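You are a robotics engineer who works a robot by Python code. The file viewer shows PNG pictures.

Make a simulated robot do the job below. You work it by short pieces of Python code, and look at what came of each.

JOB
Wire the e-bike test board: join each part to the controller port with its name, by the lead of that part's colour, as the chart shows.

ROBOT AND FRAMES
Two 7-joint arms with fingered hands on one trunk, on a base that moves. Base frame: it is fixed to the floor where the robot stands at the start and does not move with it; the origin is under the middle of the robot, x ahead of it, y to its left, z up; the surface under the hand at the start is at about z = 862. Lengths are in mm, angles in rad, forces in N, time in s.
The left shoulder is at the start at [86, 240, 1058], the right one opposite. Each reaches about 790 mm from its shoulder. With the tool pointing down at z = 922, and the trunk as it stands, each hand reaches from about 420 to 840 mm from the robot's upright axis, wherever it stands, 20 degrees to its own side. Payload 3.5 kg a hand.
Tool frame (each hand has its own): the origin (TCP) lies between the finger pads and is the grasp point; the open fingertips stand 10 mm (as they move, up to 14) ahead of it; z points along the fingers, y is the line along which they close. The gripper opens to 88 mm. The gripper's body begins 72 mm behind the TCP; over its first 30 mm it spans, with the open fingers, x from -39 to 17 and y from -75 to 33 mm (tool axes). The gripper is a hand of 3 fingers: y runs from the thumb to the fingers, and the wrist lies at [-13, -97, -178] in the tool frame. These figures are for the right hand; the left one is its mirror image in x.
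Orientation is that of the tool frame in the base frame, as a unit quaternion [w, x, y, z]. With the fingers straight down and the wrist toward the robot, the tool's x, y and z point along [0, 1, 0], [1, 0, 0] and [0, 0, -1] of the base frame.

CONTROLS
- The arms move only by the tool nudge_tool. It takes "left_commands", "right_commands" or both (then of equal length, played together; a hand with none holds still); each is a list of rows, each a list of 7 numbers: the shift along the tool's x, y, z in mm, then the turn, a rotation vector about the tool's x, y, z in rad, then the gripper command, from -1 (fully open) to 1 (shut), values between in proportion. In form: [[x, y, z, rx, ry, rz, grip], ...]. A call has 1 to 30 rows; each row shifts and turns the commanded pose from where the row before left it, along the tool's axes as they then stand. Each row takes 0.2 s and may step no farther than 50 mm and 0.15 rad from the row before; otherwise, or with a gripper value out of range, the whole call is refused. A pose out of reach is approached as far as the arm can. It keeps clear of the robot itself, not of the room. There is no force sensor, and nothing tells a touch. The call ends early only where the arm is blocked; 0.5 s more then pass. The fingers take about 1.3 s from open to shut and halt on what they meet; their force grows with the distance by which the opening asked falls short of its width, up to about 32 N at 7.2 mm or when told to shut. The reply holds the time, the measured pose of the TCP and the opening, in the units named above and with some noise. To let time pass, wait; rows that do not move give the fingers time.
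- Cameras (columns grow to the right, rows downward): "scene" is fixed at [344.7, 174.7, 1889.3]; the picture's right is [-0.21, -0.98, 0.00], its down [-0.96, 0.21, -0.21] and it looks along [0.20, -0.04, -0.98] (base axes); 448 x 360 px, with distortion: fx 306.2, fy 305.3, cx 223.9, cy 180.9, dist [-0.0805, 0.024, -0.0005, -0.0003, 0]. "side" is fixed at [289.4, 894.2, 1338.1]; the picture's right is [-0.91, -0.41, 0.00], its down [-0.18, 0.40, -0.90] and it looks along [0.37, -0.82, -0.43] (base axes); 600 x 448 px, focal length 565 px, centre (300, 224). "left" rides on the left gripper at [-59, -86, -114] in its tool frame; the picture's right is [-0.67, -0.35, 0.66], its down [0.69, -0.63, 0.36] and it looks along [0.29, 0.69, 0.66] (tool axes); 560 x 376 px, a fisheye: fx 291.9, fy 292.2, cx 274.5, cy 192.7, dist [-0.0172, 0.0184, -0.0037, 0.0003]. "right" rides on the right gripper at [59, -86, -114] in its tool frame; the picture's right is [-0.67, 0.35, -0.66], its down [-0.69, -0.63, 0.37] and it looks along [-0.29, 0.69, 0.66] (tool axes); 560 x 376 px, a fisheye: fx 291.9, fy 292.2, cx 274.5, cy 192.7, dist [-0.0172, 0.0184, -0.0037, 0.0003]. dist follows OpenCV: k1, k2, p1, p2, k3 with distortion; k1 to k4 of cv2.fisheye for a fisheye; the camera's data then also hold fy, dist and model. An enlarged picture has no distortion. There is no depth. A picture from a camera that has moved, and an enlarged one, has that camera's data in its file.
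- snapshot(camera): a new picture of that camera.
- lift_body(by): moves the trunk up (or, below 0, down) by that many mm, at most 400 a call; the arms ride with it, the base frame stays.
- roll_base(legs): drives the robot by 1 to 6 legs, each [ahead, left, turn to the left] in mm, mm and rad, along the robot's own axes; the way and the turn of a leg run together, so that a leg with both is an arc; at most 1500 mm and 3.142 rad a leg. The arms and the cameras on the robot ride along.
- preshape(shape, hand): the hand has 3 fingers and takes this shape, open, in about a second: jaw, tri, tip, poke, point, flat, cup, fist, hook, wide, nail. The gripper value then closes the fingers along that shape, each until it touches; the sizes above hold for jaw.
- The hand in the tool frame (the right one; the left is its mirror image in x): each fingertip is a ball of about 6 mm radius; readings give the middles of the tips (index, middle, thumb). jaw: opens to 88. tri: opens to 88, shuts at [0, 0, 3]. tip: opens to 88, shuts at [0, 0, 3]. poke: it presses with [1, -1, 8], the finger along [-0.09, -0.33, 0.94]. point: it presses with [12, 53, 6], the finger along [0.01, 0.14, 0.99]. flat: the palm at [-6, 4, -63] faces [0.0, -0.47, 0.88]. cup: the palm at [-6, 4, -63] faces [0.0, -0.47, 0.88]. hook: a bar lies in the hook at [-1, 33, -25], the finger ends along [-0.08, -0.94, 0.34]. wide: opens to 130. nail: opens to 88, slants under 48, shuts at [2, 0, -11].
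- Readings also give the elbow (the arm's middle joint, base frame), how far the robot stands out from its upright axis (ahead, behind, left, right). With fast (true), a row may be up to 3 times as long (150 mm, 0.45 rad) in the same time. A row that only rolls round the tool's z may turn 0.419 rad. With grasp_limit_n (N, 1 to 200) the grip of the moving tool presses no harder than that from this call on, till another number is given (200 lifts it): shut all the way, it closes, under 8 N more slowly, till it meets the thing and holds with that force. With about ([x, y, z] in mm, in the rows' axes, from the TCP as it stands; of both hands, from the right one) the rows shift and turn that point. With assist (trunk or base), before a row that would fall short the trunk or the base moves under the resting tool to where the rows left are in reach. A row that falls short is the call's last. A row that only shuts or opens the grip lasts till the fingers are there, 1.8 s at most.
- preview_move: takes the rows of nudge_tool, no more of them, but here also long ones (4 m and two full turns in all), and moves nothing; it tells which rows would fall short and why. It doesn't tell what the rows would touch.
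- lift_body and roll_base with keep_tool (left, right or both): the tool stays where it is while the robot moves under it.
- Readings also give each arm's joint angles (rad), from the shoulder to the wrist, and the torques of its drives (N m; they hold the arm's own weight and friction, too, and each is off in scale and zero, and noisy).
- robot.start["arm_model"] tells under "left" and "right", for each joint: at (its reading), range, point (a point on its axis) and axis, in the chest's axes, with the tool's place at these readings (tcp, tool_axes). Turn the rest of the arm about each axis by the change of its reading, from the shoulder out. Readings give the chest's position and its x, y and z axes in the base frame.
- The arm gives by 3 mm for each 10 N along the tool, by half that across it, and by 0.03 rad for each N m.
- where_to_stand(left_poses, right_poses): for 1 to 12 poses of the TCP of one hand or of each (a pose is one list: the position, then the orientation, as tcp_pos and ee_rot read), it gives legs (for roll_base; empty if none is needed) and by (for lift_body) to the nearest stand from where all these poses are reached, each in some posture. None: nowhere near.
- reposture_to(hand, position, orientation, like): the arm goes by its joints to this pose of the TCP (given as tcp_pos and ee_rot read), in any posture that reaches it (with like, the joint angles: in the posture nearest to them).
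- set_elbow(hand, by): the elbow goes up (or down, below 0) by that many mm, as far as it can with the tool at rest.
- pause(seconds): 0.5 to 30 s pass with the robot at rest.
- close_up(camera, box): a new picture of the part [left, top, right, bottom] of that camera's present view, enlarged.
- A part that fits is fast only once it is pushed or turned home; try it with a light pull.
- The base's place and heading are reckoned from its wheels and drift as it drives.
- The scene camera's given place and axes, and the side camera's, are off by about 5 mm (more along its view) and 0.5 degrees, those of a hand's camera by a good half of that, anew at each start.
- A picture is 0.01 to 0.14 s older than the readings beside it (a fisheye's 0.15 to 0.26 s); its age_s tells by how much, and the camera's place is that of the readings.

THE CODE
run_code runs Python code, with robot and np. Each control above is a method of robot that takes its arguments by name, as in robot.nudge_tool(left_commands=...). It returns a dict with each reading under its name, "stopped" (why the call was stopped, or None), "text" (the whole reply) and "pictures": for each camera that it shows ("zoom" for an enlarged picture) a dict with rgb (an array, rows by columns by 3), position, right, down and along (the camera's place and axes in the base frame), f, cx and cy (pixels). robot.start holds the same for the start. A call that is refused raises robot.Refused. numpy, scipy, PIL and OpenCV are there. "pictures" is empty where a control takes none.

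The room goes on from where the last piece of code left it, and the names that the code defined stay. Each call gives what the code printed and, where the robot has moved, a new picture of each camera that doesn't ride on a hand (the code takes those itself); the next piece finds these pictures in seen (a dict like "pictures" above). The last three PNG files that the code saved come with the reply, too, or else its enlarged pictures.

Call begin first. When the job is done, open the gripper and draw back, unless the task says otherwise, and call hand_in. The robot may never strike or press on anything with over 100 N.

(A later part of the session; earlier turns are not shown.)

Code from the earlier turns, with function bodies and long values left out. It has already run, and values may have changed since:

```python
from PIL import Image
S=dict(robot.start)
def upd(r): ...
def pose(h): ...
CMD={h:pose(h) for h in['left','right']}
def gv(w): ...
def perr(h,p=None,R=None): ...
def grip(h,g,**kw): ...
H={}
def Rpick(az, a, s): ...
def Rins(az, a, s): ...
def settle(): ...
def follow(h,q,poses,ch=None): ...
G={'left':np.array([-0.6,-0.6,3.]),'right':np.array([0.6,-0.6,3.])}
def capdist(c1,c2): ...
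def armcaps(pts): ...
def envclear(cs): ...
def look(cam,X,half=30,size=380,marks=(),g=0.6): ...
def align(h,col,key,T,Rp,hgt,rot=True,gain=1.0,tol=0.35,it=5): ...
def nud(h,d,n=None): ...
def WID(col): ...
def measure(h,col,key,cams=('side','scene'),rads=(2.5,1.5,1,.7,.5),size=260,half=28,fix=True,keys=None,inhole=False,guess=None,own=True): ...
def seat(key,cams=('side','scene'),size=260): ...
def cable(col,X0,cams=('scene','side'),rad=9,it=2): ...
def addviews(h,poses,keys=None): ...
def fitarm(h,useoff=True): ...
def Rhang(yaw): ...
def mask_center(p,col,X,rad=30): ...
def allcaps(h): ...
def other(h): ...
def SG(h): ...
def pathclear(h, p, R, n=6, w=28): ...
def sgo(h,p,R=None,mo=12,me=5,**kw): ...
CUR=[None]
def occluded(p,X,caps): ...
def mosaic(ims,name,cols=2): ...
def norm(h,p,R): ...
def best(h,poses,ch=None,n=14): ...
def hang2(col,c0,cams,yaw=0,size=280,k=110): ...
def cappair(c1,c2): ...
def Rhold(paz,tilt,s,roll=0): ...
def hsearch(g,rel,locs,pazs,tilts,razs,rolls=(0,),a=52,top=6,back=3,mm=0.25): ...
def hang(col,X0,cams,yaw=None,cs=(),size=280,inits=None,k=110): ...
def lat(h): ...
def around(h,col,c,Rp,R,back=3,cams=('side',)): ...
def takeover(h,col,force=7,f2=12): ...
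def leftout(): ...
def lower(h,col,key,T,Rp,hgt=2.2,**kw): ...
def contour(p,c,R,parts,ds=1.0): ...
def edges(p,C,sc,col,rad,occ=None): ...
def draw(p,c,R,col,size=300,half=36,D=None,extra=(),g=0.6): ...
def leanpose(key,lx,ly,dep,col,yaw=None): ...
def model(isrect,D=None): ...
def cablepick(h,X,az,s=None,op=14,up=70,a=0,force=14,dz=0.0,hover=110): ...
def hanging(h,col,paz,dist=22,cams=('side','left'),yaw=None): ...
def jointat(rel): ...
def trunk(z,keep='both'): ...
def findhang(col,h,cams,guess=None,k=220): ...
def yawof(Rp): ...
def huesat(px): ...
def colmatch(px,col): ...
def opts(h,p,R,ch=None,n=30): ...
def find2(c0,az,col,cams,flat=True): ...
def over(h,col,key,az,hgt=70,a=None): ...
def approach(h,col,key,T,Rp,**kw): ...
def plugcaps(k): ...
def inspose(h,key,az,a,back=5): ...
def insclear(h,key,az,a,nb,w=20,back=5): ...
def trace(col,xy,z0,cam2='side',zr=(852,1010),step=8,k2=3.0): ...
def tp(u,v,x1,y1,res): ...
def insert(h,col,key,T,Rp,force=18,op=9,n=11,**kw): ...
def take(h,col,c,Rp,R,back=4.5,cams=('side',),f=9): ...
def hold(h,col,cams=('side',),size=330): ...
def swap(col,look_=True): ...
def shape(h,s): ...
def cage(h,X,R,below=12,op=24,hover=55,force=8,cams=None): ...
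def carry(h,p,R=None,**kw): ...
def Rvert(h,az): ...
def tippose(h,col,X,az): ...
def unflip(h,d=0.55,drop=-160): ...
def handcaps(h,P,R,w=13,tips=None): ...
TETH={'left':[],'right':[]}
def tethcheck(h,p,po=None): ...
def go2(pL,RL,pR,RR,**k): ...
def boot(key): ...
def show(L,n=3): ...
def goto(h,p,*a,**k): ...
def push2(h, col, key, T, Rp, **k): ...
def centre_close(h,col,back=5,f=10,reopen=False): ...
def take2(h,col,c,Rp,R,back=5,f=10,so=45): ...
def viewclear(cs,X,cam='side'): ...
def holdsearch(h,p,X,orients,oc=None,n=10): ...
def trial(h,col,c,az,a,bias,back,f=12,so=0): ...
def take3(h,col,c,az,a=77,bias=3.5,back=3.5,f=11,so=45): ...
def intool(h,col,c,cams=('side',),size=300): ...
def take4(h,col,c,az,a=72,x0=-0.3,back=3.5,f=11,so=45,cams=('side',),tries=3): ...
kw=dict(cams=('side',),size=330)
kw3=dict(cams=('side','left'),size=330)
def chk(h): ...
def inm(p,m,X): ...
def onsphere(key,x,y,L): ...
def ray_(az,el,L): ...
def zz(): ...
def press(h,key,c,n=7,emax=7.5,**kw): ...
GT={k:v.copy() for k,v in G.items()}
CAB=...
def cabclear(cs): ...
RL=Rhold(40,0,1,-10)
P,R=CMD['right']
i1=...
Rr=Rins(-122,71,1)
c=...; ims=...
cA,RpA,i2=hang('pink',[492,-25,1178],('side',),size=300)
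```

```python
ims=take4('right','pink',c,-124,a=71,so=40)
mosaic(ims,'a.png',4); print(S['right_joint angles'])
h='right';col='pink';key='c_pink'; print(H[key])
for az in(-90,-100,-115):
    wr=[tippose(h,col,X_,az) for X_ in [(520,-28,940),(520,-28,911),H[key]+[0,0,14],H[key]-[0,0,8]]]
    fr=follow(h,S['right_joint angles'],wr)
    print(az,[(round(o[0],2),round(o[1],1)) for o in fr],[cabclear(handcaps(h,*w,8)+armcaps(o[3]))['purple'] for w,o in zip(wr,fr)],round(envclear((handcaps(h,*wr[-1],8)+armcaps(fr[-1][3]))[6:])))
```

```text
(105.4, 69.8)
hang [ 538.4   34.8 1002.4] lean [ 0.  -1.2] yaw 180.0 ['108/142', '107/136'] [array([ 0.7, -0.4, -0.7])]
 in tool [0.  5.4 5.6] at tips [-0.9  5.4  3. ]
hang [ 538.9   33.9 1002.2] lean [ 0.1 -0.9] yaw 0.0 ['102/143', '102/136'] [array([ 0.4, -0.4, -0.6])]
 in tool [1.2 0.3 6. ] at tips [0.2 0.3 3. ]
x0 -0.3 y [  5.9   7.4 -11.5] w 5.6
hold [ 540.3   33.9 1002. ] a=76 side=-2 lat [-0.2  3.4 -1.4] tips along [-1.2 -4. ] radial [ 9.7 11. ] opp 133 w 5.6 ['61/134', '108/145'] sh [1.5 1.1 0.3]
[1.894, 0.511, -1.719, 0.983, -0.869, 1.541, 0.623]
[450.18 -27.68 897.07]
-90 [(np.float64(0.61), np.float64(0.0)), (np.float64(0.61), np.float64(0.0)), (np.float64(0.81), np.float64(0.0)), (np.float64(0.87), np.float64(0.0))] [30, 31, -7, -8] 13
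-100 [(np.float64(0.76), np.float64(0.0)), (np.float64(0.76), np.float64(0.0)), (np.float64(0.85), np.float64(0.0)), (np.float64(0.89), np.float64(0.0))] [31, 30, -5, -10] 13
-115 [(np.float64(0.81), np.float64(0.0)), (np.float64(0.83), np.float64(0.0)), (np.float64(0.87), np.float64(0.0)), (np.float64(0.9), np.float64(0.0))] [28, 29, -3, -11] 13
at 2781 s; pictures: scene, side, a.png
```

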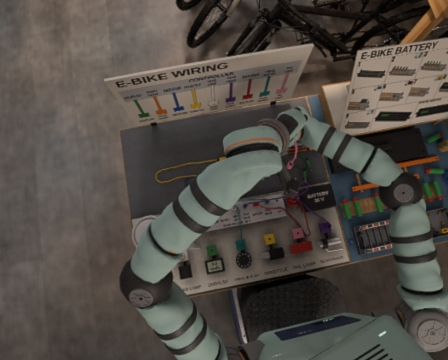

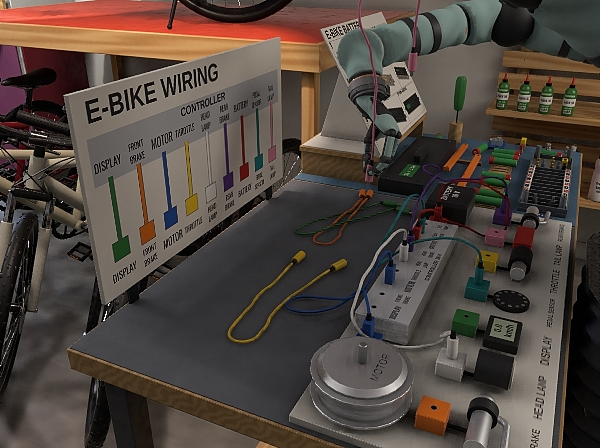

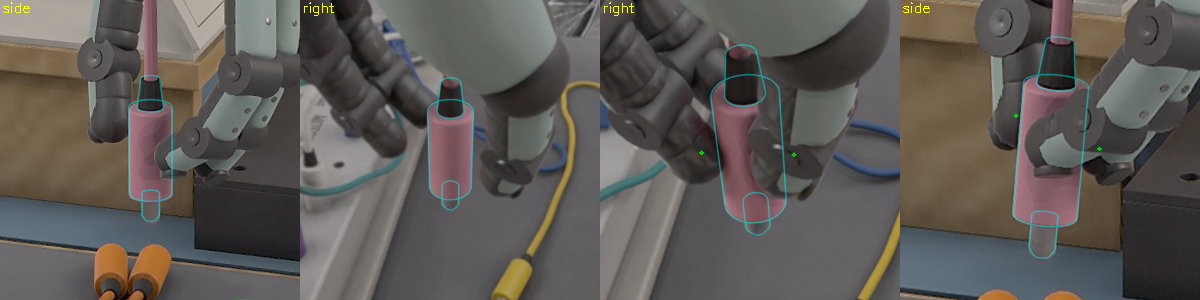

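```python
TETH['left']=[('other',300)]; TETH['right']=[('other',300)]
go2(np.array([525,25,1222.]),RL,*tippose(h,col,(522,-28,913),-100),step=7); settle(); chk(h)
i0=look('side',H[key]+[0,0,60],100,400)
go2(np.array([500,35,1205.]),RL,*tippose(h,col,H[key]+[0,0,14],-100),step=4); settle(); chk(h)
CUR[0]=key
T,Rp,ims=measure(h,col,key,**kw3)
mosaic(ims+[i0,look('side',H[key]+[0,0,60],100,400),look('left',H[key]+[0,0,40],100,400)],'a.png',3)
```

```text
go2 93 39 0.0 5.8 [3.6 1.8]
w 5.6 [  5.9   6.6 -11.1]
go2 85 17 0.0 6.6 [3.8 1.4]
w 6.6 [  5.3   6.9 -11.1]
tip [-1.1  1.4 13.4] lean [0.3 2.4] 53/131 78/145 79/163 a=79 ct [ 0.8 -0.8  6.2] sh [1.1 1.6 0.6][1, 0] w 6.6 err [-1.   0.2 -0.9] tq 12.7
at 2791 s; pictures: scene, side, a.png
```

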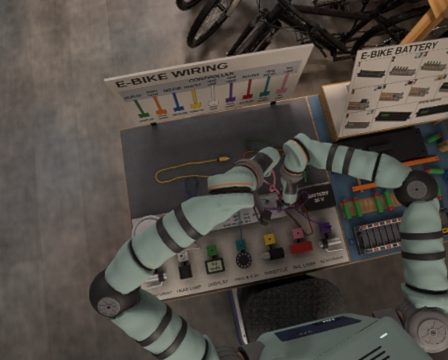

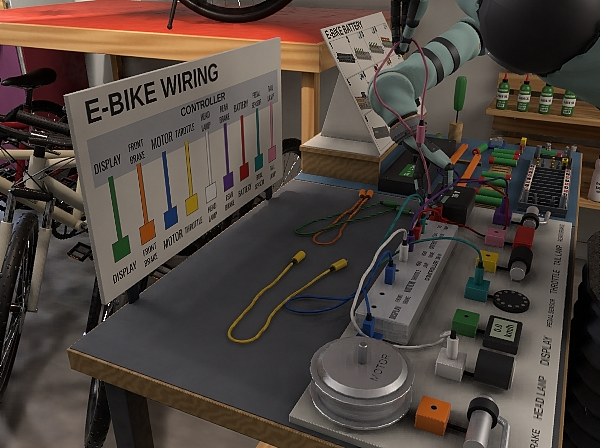

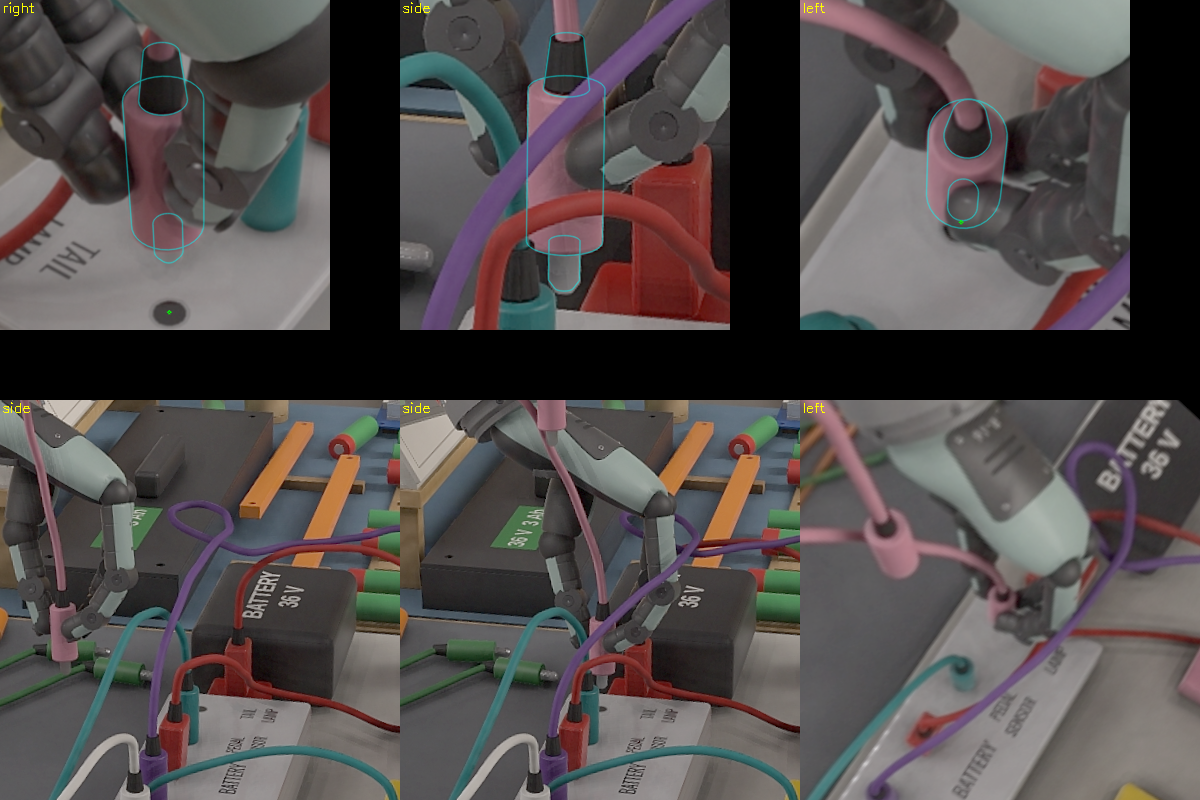

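```python
goto('left',CMD['left'][0]+[0,0,-14],step=4,quiet=True)
align(h,col,key,T,Rp,6); T,Rp,i2=measure(h,col,key,**kw3); chk(h)
T,Rp=lower(h,col,key,T,Rp,**kw3); T,Rp,i3=measure(h,col,key,**kw3); chk(h)
mosaic(i2+i3,'a.png',3)
P,R=pose(h); print(pathclear(h,P-32*R[:,2]+[0,0,48],R))
```

```text
tip [-2.3  1.5  6.1] lean [-0.5  1.1] 45/131 64/145 20/161 a=80 ct [-0.5  0.7  5.4] sh [0.1 1.7 1.1][1, 0] w 6.6 err [ 0.6 -1.3 -2.4] tq 12.2
w 6.6 [  5.3   6.9 -11.1]
tip [-0.4 -1.   1.8] lean [0.  0.4] 47/132 57/144 76/163 a=79 ct [-1.   1.   4.4] sh [ 0.4 -0.2 -0.6][1, 0] w 6.6 err [ 0.2 -0.6 -2.1] tq 12.7
tip [-0.4 -1.   1.8] lean [0.1 0.4] 47/132 59/144 81/163 a=79 ct [-1.   0.9  4.4] sh [ 0.4 -0.2 -0.6][1, 0] w 6.6 err [ 0.2 -0.6 -2.1] tq 12.7
w 6.6 [  5.3   6.9 -11.1]
(48.5, 21.0)
at 2798 s; pictures: scene, side, a.png
```

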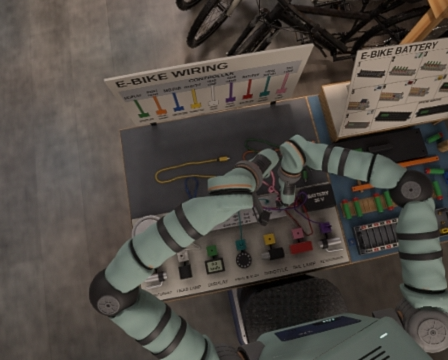

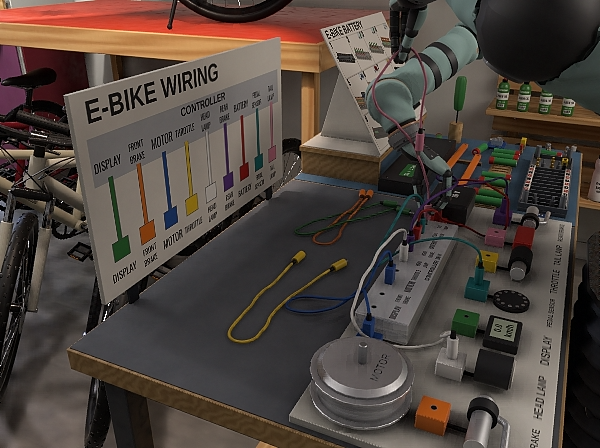

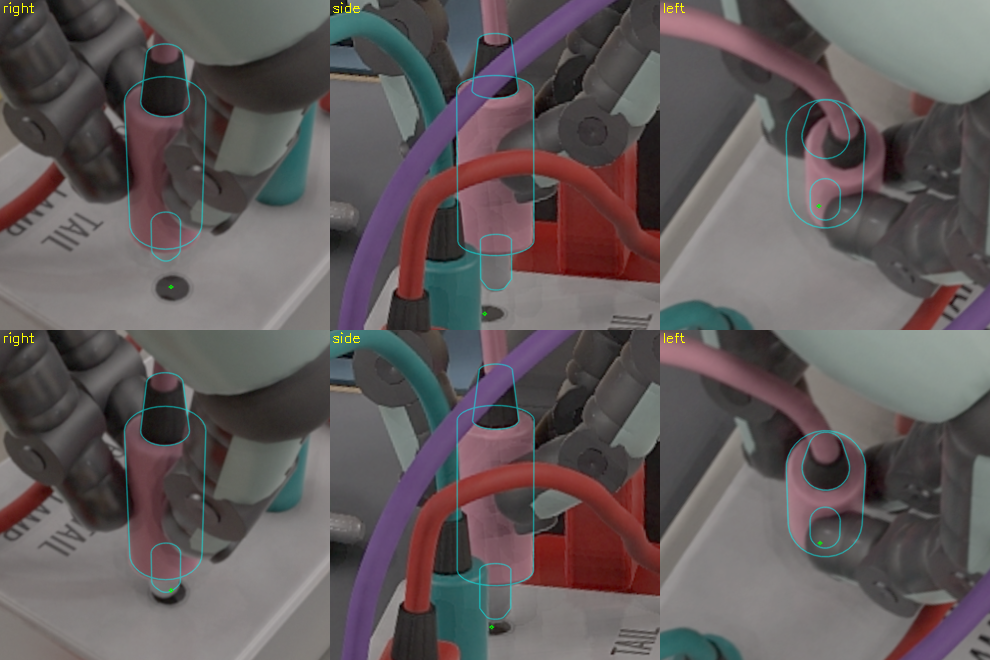

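```python
TETH['right']=[]
ok,T,Rp,ims=insert(h,col,key,T,Rp,force=12,**kw3)
mosaic(ims,'a.png',3)
```

```text
tip [-0.1  0.1 -0.9] lean [-0.3 -1.3] 49/132 60/144 81/164 a=77 ct [-0.7  0.   5. ] sh [ 0.5  1.2 -0.3][1, 0] w 4.0 err [-0.6 -0.7 -0.9] tq 11.9
tip [-0.2  0.6 -0.9] lean [ 0.2 -1.3] 47/133 55/144 80/164 a=78 ct [-0.6  0.1  5.3] sh [0.4 1.8 0.3][] w 4.0 err [-0.7 -0.7 -0.4] tq 11.7
tip [-0.1  0.5 -1.5] lean [-0.3  0. ] 52/132 45/143 77/163 a=79 ct [-0.3 -0.5  5.2] sh [-0.7  1.1  0.4][] w 3.6 err [-0.   0.3 -0.1] tq 11.5
tip [-0.   0.1 -2.8] lean [ 0.4 -0. ] 43/132 37/143 76/162 a=79 ct [-0.2 -0.7  4.6] sh [ 0.9  1.7 -0. ][] w 3.8 err [-1.9 -0.7  0.7] tq 10.7
tip [-0.1 -0.  -3.7] lean [-0.9 -1.2] 44/132 48/144 77/165 a=77 ct [0.1 1.3 4.3] sh [ 0.9  1.2 -0.5][] w 3.8 err [ 0.4 -0.1  2.3] tq 9.9
tip [-0.1 -0.1 -4.3] lean [-0.6 -1.2] 44/132 42/144 75/165 a=77 ct [0.4 0.3 5.2] sh [0.3 1.6 0.3][] w 4.1 err [ 0.2 -0.3  4.1] tq 9.2
tip [ -0.1  -0.2 -10. ] lean [ 0.2 -0.5] 34/133 30/144 70/164 a=78 ct [-0.8 -0.5  5.7] sh [ 0.7  0.6 -0.9][] w 4.1 err [-1.3 -0.5  2.2] tq 9.9
depth 10.0 of 8.5
pull test: tip [ -0.4   0.4 -11.1] lean [-1.6  3. ] 31/130 28/144 67/165 a=81 ct [-0.3  1.1  8.6] sh [ 0.2 -1.1 -2.1][] w 1.5 err [ 1.   0.5 -2.5] tq 14.6
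ok True ['c_white', 'c_blue', 'p_blue', 'p_white', 'c_red', 'p_red', 'c_teal', 'p_teal', 'c_purple', 'p_purple', 'c_pink']
at 2818 s; pictures: scene, side, a.png
```

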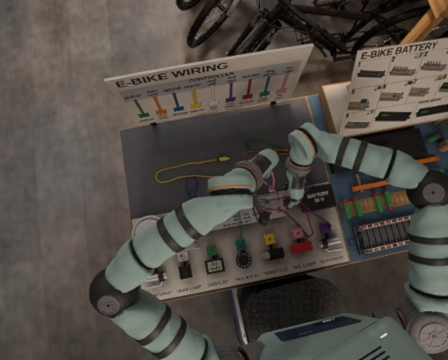

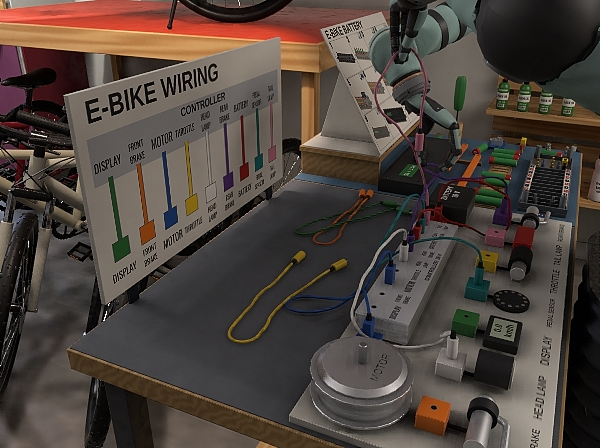

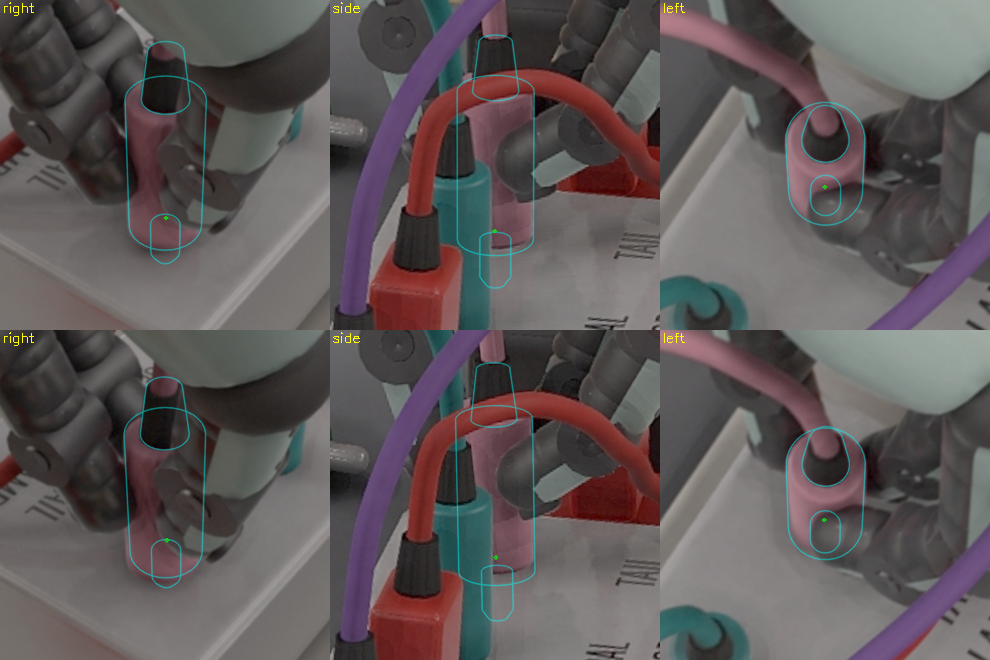

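```python
CUR[0]=None; bp=boot('c_pink'); TETH['left']=[(bp,292)]
print(sgo('right',CMD['right'][0]+[25,-30,45],step=10)); settle()
ims=[]
for k in('c_pink','c_teal','c_red','c_purple'): ims+=seat(k,cams=('side','right') if k!='c_purple' else ('side','left'),size=230)
mosaic(ims+[look('right',H['c_pink']+[0,0,10],25,230),look('side',H['c_pink']+[0,0,10],25,230)],'a.png',8)
Image.fromarray(look('left',[400,-70,930],130,600)).save('b.png')
```

```text
(49.0, 56.4)
c_pink shoulder-hole [ 0.08 -0.   -1.61] lean [ 0.6 -1.4] ['42/143', '85/127']
c_teal shoulder-hole [0.12 0.02 0.03] lean [0.3 0.2] ['55/144', '81/129']
c_red shoulder-hole [-0.37 -0.05  0.52] lean [3.2 0.3] ['76/149', '63/141']
c_purple shoulder-hole [ 0.07  0.15 -1.74] lean [-0.9  6.9] ['81/145', '77/192']
at 2820 s; pictures: scene, side, a.png, b.png
```

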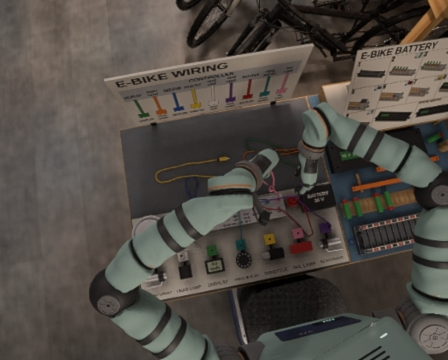

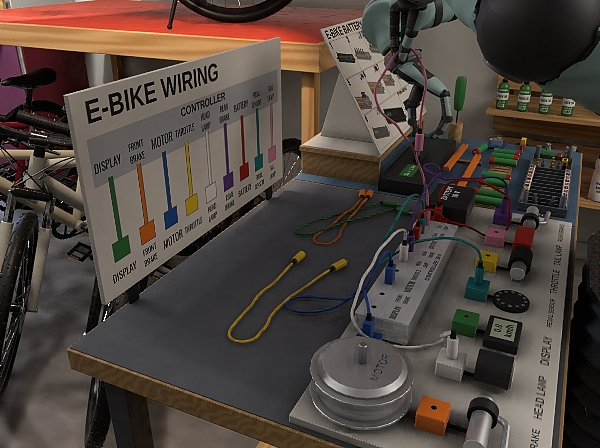

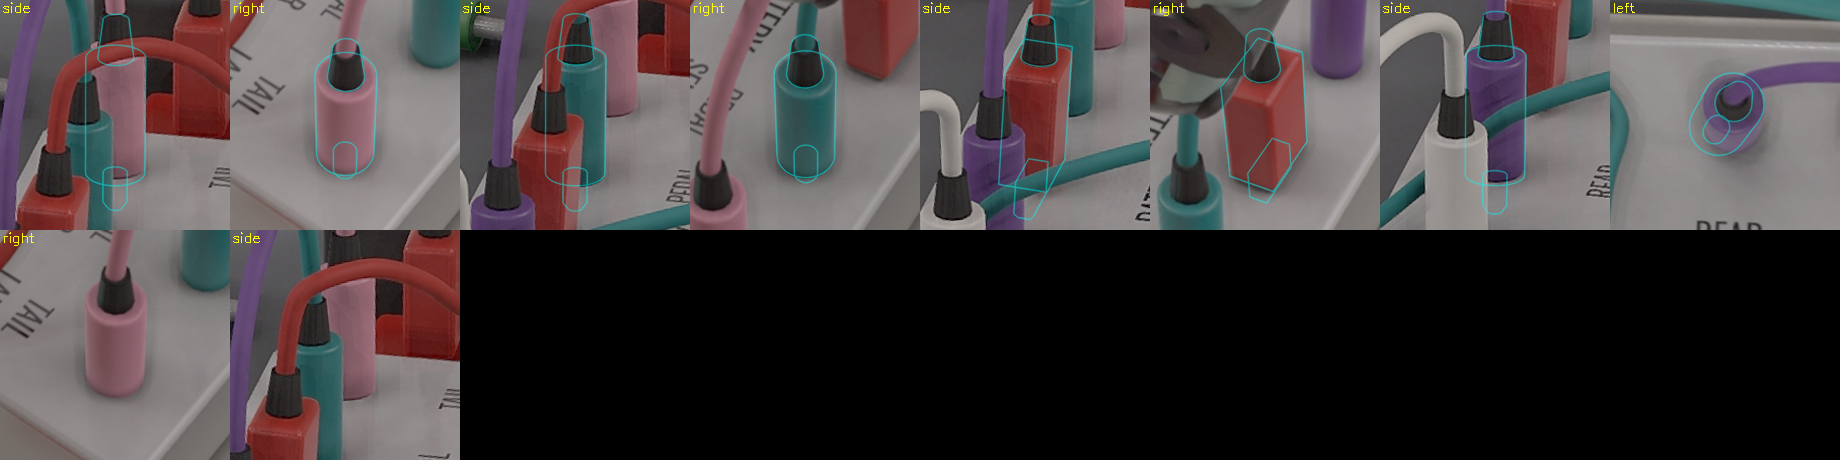

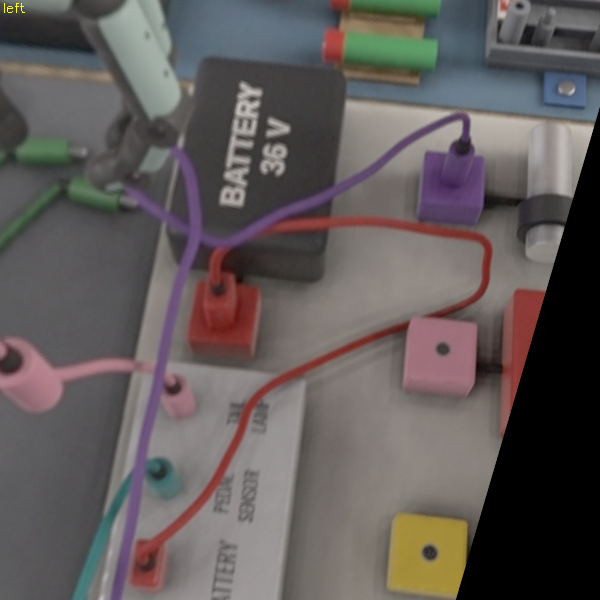

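```python
key='p_pink'; print(H[key])
res=[]
for az in(-100,-125,-150):
    Rr=Rins(az,77,1); pr=H[key]+[0,0,17]; fr=follow('right',S['right_joint angles'],[(pr+[0,0,120],Rr),(pr,Rr)])[-1]; cr=handcaps('right',pr,Rr,8)+armcaps(fr[3])
    print(az,round(fr[0],2),round(fr[1],1))
    for off in[(60,20,92),(40,50,92),(10,60,95),(65,-10,92)]:
      for paz in(10,40,70):
        pl=pr+np.array(off); R=Rhold(paz,0,1,-10); fl=follow('left',S['left_joint angles'],[(pl,R)])[0]; cl=handcaps('left',pl,R,4)+armcaps(fl[3])
        res.append((az,off,paz,round(float(fl[0]),2),round(capdist(cl,cr)),round(viewclear(cl,pr)),fl[3][3].round(0).tolist()))
res.sort(key=lambda r:-(min(r[4],35)+min(r[5],20)+40*min(r[3],.4)))
for r in res[:10]: print(r)
```

```text
[331.85 -70.93 884.98]
-100 0.53 0.0
-125 0.37 0.0
-150 0.21 0.0
(-150, (60, 20, 92), 70, 0.26, 34, 83, [364.0, 261.0, 1249.0])
(-150, (40, 50, 92), 40, 0.13, 39, 38, [344.0, 365.0, 1196.0])
(-150, (40, 50, 92), 70, 0.12, 40, 62, [360.0, 284.0, 1250.0])
(-125, (40, 50, 92), 70, 0.12, 31, 62, [360.0, 284.0, 1250.0])
(-125, (10, 60, 95), 70, 0.02, 36, 50, [358.0, 276.0, 1264.0])
(-150, (60, 20, 92), 40, 0.26, 24, 48, [356.0, 336.0, 1196.0])
(-125, (10, 60, 95), 40, 0.01, 31, 41, [341.0, 369.0, 1201.0])
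(-150, (10, 60, 95), 70, 0.02, 28, 50, [358.0, 276.0, 1264.0])
(-125, (40, 50, 92), 40, 0.13, 21, 38, [344.0, 365.0, 1196.0])
(-150, (40, 50, 92), 10, 0.31, 32, 0, [331.0, 391.0, 1165.0])
at 2820 s; pictures: none, as the robot has not moved
```

```python
print(sgo('right',[440,-130,1090],Rins(-125,71,1),step=15))
trunk(1235); print(S['chest position'],S['left_joint angles'],S['right_joint angles'],pose('left')[0])
res=[]
for az in(-110,-125,-140):
    Rr=Rins(az,77,1); pr=H[key]+[0,0,17]; fr=follow('right',S['right_joint angles'],[(pr+[0,0,120],Rr),(pr,Rr)])[-1]; cr=handcaps('right',pr,Rr,8)+armcaps(fr[3])
    print(az,round(fr[0],2),round(fr[1],1))
    for off in[(60,20,92),(45,45,92),(25,60,92)]:
      for paz in(30,50,70):
        pl=pr+np.array(off); R=Rhold(paz,0,1,-10); fl=follow('left',S['left_joint angles'],[(pl,R)])[0]; cl=handcaps('left',pl,R,4)+armcaps(fl[3])
        res.append((az,off,paz,round(float(fl[0]),2),round(capdist(cl,cr)),round(viewclear(cl,pr)),fl[3][3].round(0).tolist()))
res.sort(key=lambda r:-(min(r[4],35)+min(r[5],20)+40*min(r[3],.4)))
for r in res[:8]: print(r)
```

```text
(73.3, 86.8)
trunk z 1228.5
[-6.9, -0.2, 1228.5] [1.745, 1.047, -1.297, 1.838, 1.847, -0.976, 0.66] [1.871, 1.086, -1.857, 1.649, -0.822, 1.363, 0.607] [ 500.1   37.2 1192.4]
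-110 0.6 0.0
-125 0.5 0.0
-140 0.4 0.0
(-140, (45, 45, 92), 70, 0.26, 40, 66, [346.0, 296.0, 1219.0])
(-140, (25, 60, 92), 30, 0.24, 34, 27, [307.0, 388.0, 1198.0])
(-140, (45, 45, 92), 50, 0.26, 33, 53, [330.0, 344.0, 1206.0])
(-125, (25, 60, 92), 70, 0.18, 39, 51, [343.0, 306.0, 1215.0])
(-140, (25, 60, 92), 70, 0.18, 40, 51, [343.0, 306.0, 1215.0])
(-140, (25, 60, 92), 50, 0.17, 37, 45, [324.0, 357.0, 1203.0])
(-125, (25, 60, 92), 30, 0.24, 30, 27, [307.0, 388.0, 1198.0])
(-140, (45, 45, 92), 30, 0.33, 26, 34, [316.0, 373.0, 1200.0])
at 2824 s; pictures: scene, side
```

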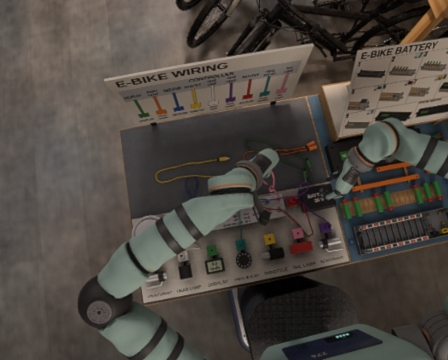

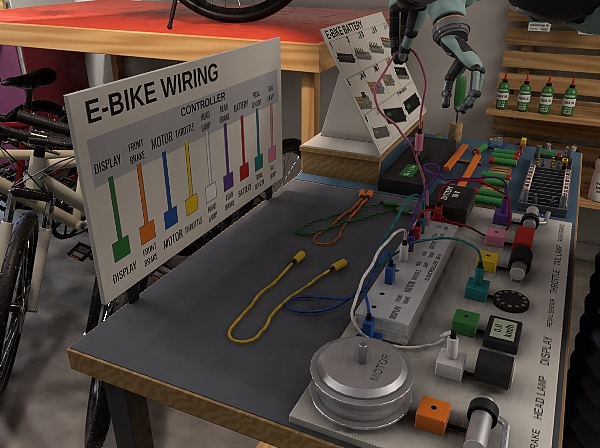

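```python
RL=Rhold(50,0,1,-10)
print(sgo('right',[360,-130,1095],Rins(-130,71,1),step=15)); grip('right',gv(26))
print(sgo('left',[432,0,1205],RL,step=6)); upd(robot.pause(seconds=2.5))
c,Rp,ims=hang('pink',[402,-26,1073],('side','right'),size=300,inits=[np.array([402,-26,1073.]),np.array([398,-10,1078.]),np.array([405,-40,1068.])])
Rr=Rins(-130,71,1); fr=follow('right',S['right_joint angles'],[(c+[0,0,4],Rr)])[0]; print(round(fr[0],2),round(capdist(allcaps('left'),handcaps('right',c+[0,0,4],Rr,26)+armcaps(fr[3]))),pose('left')[0]-c)
mosaic(ims+[look('side',[430,0,1080],170,500)],'a.png',3)
```

```text
(154.2, 116.7)
(124.9, 242.4)
hang [ 404.4  -29.9 1072.8] lean [ 0.8 -2. ] yaw 0.0 ['129/154', '40/157'] [array([-2.6,  0.5,  0.1])]
0.53 23 [ 29.2   29.29 134.16]
at 2833 s; pictures: scene, side, a.png
```

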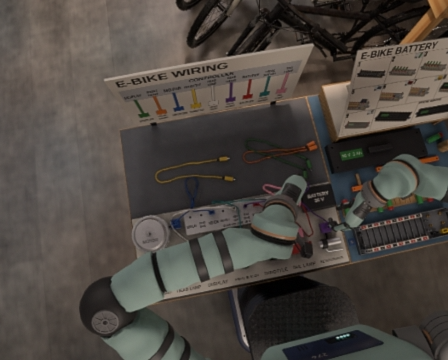

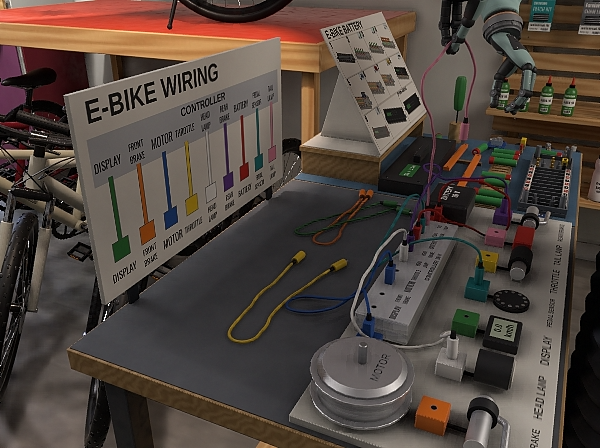

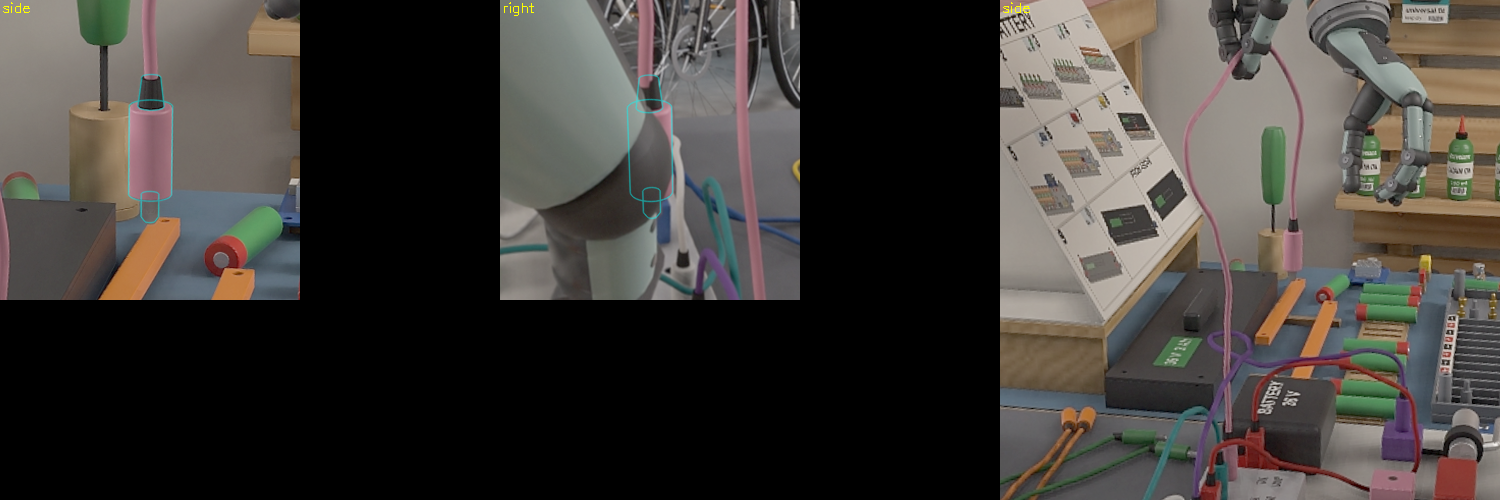

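```python
ims=take4('right','pink',c,-125,a=68,so=40)
mosaic(ims,'a.png',4); print(S['right_joint angles'],np.linalg.norm(pose('left')[0]-pose('right')[0]))
```

```text
(65.2, 143.3)
hang [ 405.4  -30.9 1072.1] lean [ 1.  -2.1] yaw 180.0 ['127/154', '80/140'] [array([-1.6, -0.3, -0.3])]
 in tool [ 1.6 -1.7  5.4] at tips [ 0.6 -1.6  3. ]
x0 -0.3 y [ 4.9  8.2 -9.8] w 4.2
hang [ 405.5  -30.4 1072.1] lean [ 0.8 -0.3] yaw 180.0 ['139/155', '68/138'] [array([-0.8, -0.4, -0.6])]
 in tool [-0.5 -1.6  6.8] at tips [-2.  -1.6  3. ]
hang [ 405.2  -28.  1072.7] lean [ 0.7 -0.1] yaw 0.0 ['127/155', '98/137'] [array([-0.5,  0.8,  1.1])]
 in tool [1.5 3.4 6.8] at tips [0.  3.4 3. ]
x0 1.2 y [ 7.8  8.  -9.8] w 4.8
hold [ 405.8  -30.1 1071.5] a=78 side=-2 lat [-2.2  5.   0.4] tips along [-2.7 -5.9] radial [ 9.  10.8] opp 146 w 4.8 ['57/132', '89/155'] sh [0.6 1.1 0.3]
[1.868, 0.934, -1.782, 1.789, -0.757, 1.03, 0.908] 132.720646472205
at 2855 s; pictures: scene, side, a.png
```

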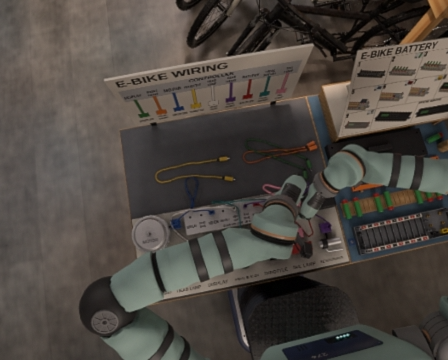

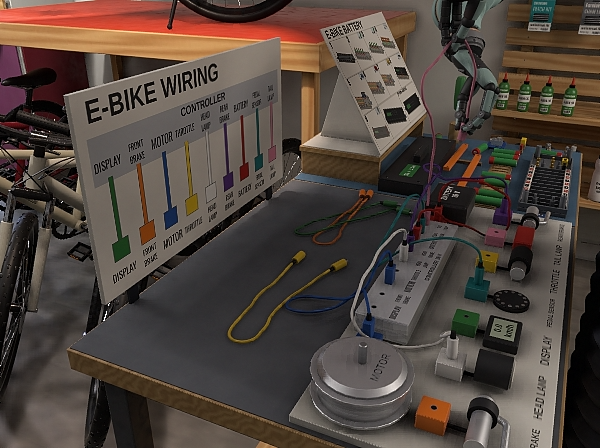

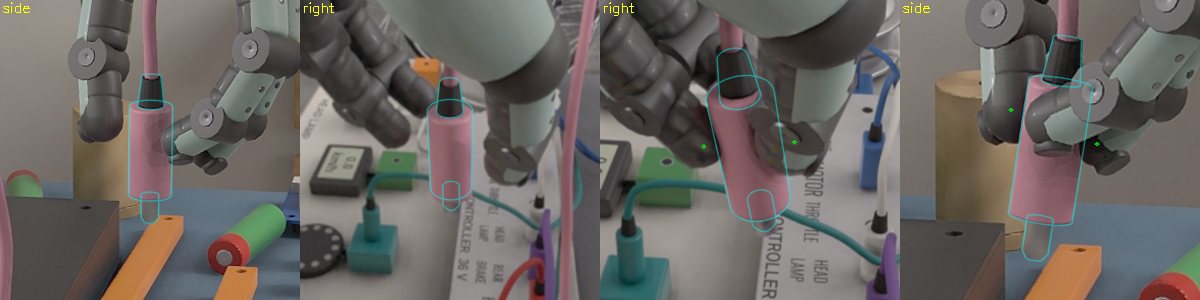

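```python
CAB['red']=[(439,-80,920),(432,-92,958),(400,-106,975),(355,-113,965),(330,-112,925),(326,-105,870)]
for az in(-100,-110,-125):
    w=tippose(h,col,H[key]-[0,0,8],az); fr=follow('right',S['right_joint angles'],[(w[0]+[0,0,120],w[1]),w])[-1]; cr=handcaps('right',*w,8)+armcaps(fr[3]); print(az,round(fr[0],2),cabclear(cr))
    for off in[(40,55,92),(25,68,90)]:
      for paz in(40,60):
        pl=w[0]+np.array(off); R=Rhold(paz,0,1,-10); fl=follow('left',S['left_joint angles'],[(pl,R)])[0]; cl=handcaps('left',pl,R,4)+armcaps(fl[3])
        print('   ',off,paz,round(float(fl[0]),2),round(capdist(cl,cr)),round(viewclear(cl,w[0])),cabclear(cl))
```

```text
-100 0.71 {'purple': 2, 'teal': 103, 'red': 9}
    (40, 55, 92) 40 0.25 2 53 {'purple': 40, 'teal': 78, 'red': 71}
    (40, 55, 92) 60 0.21 5 60 {'purple': 38, 'teal': 74, 'red': 72}
    (25, 68, 90) 40 0.18 20 46 {'purple': 54, 'teal': 84, 'red': 85}
    (25, 68, 90) 60 0.15 21 47 {'purple': 52, 'teal': 79, 'red': 86}
-110 0.65 {'purple': 5, 'teal': 114, 'red': 6}
    (40, 55, 92) 40 0.25 12 53 {'purple': 40, 'teal': 78, 'red': 70}
    (40, 55, 92) 60 0.21 16 60 {'purple': 38, 'teal': 74, 'red': 72}
    (25, 68, 90) 40 0.19 28 46 {'purple': 54, 'teal': 84, 'red': 85}
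    (25, 68, 90) 60 0.15 31 47 {'purple': 52, 'teal': 79, 'red': 86}
-125 0.55 {'purple': 11, 'teal': 129, 'red': 2}
    (40, 55, 92) 40 0.25 25 53 {'purple': 40, 'teal': 78, 'red': 70}
    (40, 55, 92) 60 0.22 31 60 {'purple': 38, 'teal': 74, 'red': 71}
    (25, 68, 90) 40 0.19 39 46 {'purple': 54, 'teal': 84, 'red': 84}
    (25, 68, 90) 60 0.15 43 47 {'purple': 52, 'teal': 79, 'red': 86}
at 2855 s; pictures: none, as the robot has not moved
```

```python
TETH['left']=[(bp,292),('other',134)]; TETH['right']=[('other',134)]
off=np.array([40,55,94.])
for X_ in[(350,-45,1010),(330,-55,915),H[key]+[0,0,16]]:
    w=tippose(h,col,X_,-120); go2(w[0]+off,RL,*w,step=6); settle(); chk(h)
CUR[0]=key
T,Rp,ims=measure(h,col,key,**kw)
mosaic(ims+[look('side',[400,0,960],130,500),look('left',[400,0,930],130,500)],'a.png',4); print(S['left_joint angles'])
```

```text
go2 21 124 0.0 4.5 [0.7 2.5]
w 4.5 [ 8.4  8.  -9.3]
go2 20 37 0.0 4.9 [2.  3.2]
w 4.9 [ 8.4  8.  -9.9]
go2 20 23 0.0 5.1 [2.3 1.6]
w 5.1 [ 8.4  7.8 -8.8]
tip [ 0.7  1.3 16.5] lean [ 2.9 -0.5] 65/133 98/151 a=79 ct [2.7 1.  8.2] sh [1.3 1.8 1.1][1] w 5.1 err [-1.3  0.6  0.4] tq 10.9
[1.56, 0.796, -1.545, 2.316, 0.948, -1.288, 1.829]
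at 2865 s; pictures: scene, side, a.png
```

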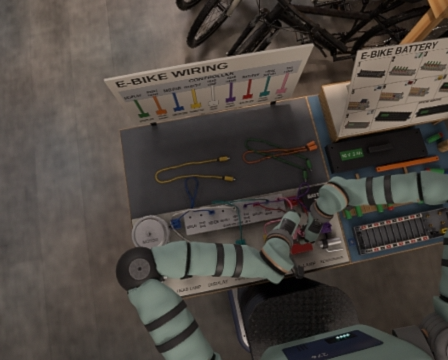

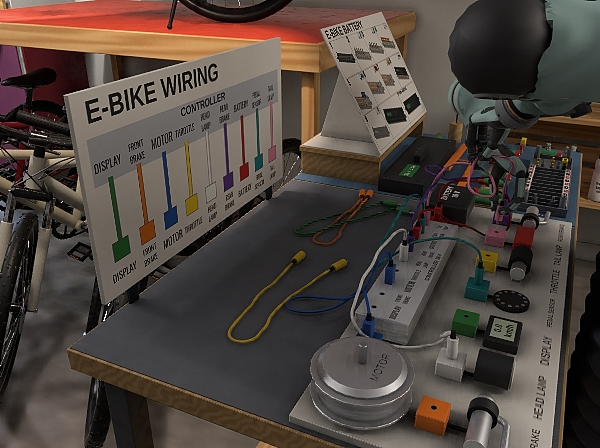

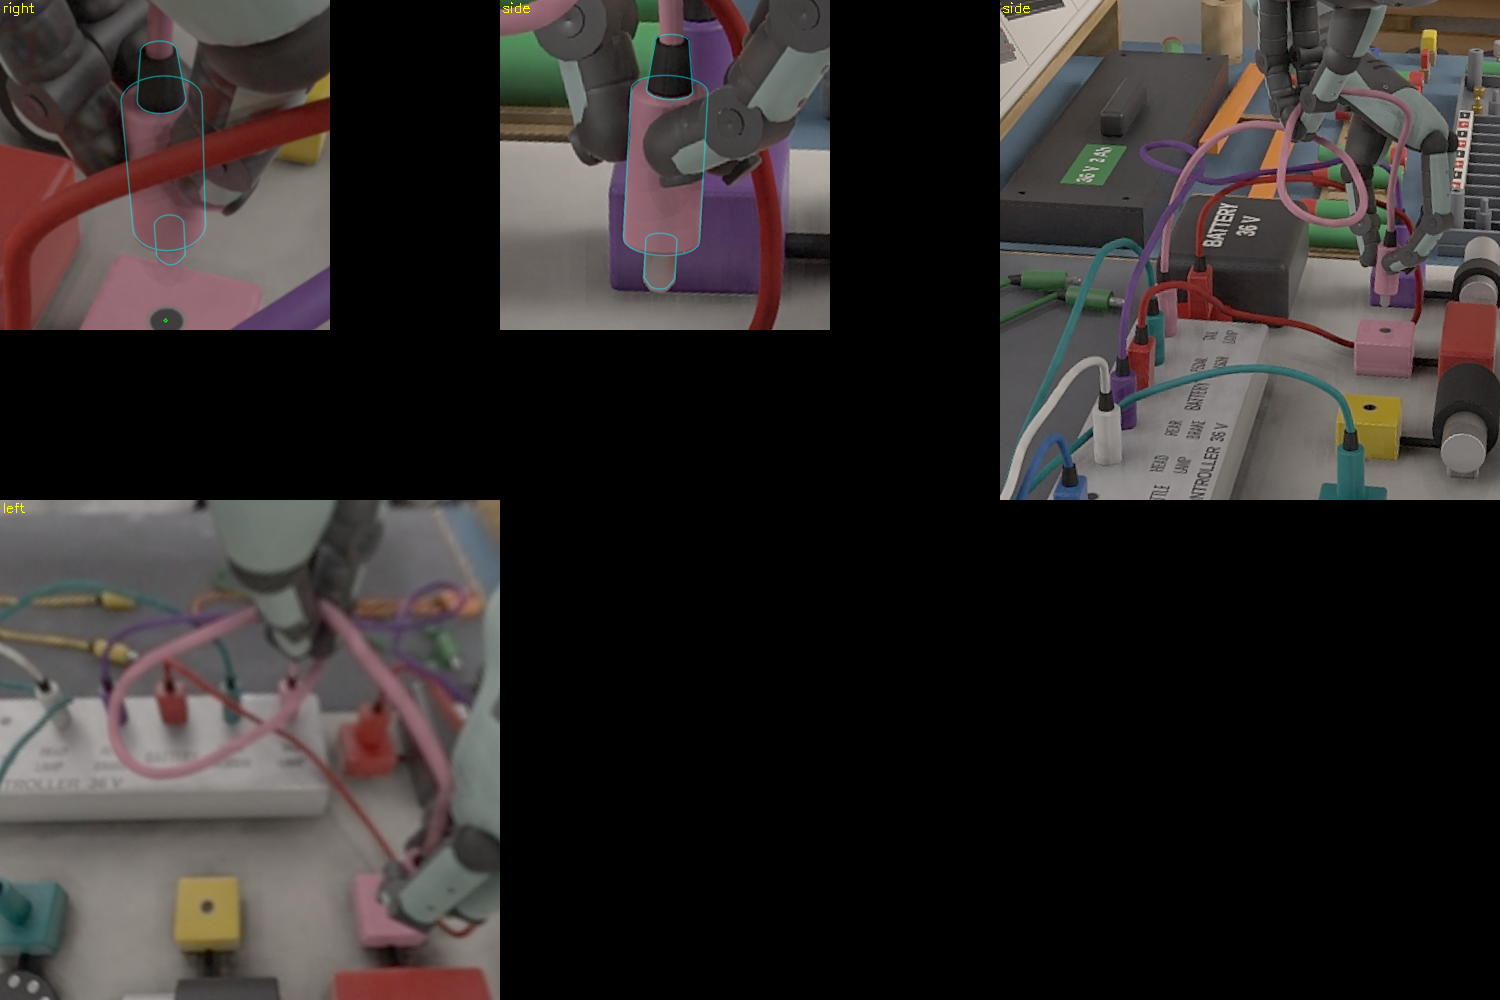

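```python
goto('left',CMD['left'][0]+[0,2,-7],step=4,quiet=True)
align(h,col,key,T,Rp,6); goto('left',CMD['left'][0]+[0,2,-10],step=4,quiet=True); T,Rp,i2=measure(h,col,key,**kw); chk(h)
print(capdist(allcaps('left'),allcaps('right')))
if np.linalg.norm((T-H[key])[:2])>1.2:
    nud(h,np.r_[-(T-H[key])[:2]*0.9,-1.5]); T,Rp,i2=measure(h,col,key,**kw)
X=H[key]+[0,0,3]
mosaic(i2+zz(),'a.png',4)
```

```text
tip [-0.4  2.6  6.4] lean [0.  2.9] 52/131 124/152 a=82 ct [0.3 0.8 8.2] sh [-0.3  1.5  1.4][0] w 5.1 err [-1.   0.3 -0.4] tq 10.8
w 5.1 [ 8.4  7.8 -8.8]
30.693675003426293
tip [ 0.4 -0.1  5.2] lean [0.1 3. ] 38/132 128/153 a=82 ct [1.  1.  8.3] sh [0.5 1.5 1.1][0] w 5.1 err [-0.9  0.3  0.4] tq 11.0
at 2872 s; pictures: scene, side, a.png
```

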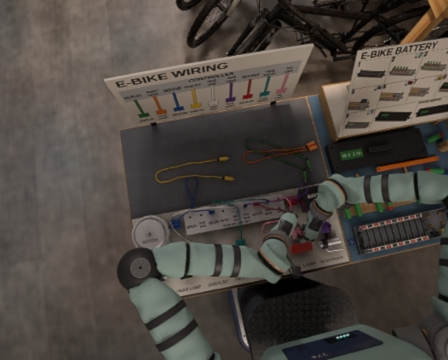

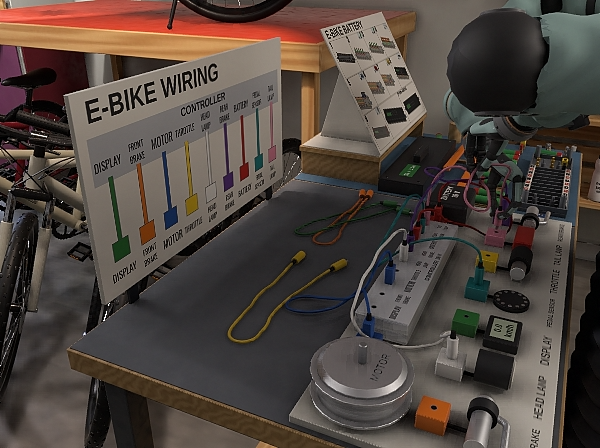

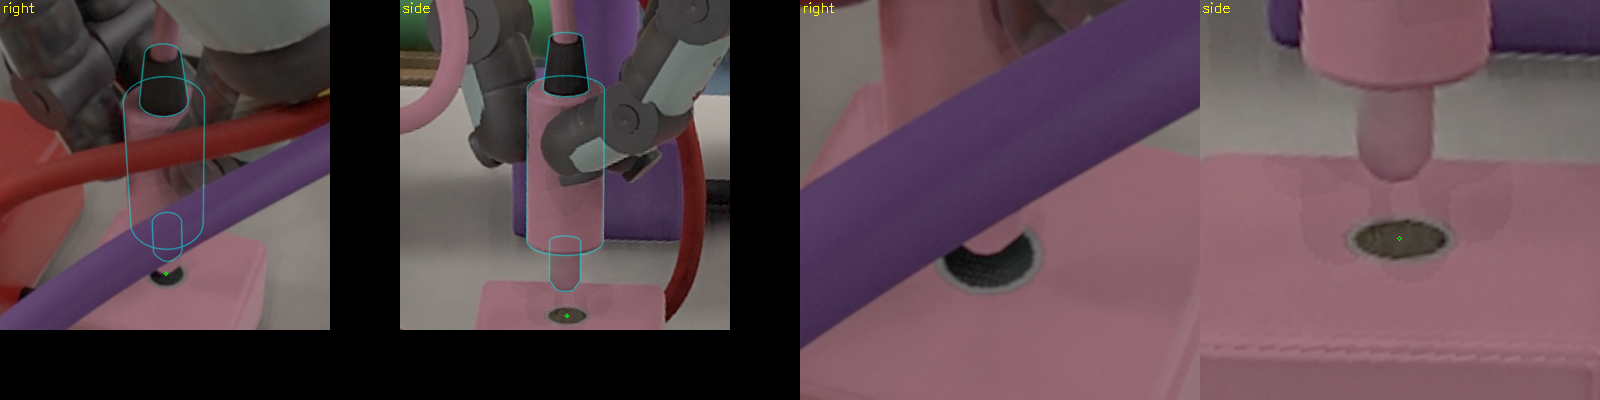

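```python
nud(h,[-0.3,2.1,-2.0]); i1=zz(); print(pose(h)[0],perr(h)[0])
nud(h,[0,0,-2.0]); i2=zz(); print(pose(h)[0],perr(h)[0]); chk(h)
mosaic(i1+i2,'a.png',4)
```

```text
[334.5 -70.5 917.1] [ 0.98  2.83 -0.11]
[334.  -72.3 915.2] [ 0.48  1.03 -0.01]
w 5.2 [ 8.4  7.8 -8.8]
at 2875 s; pictures: scene, side, a.png
```

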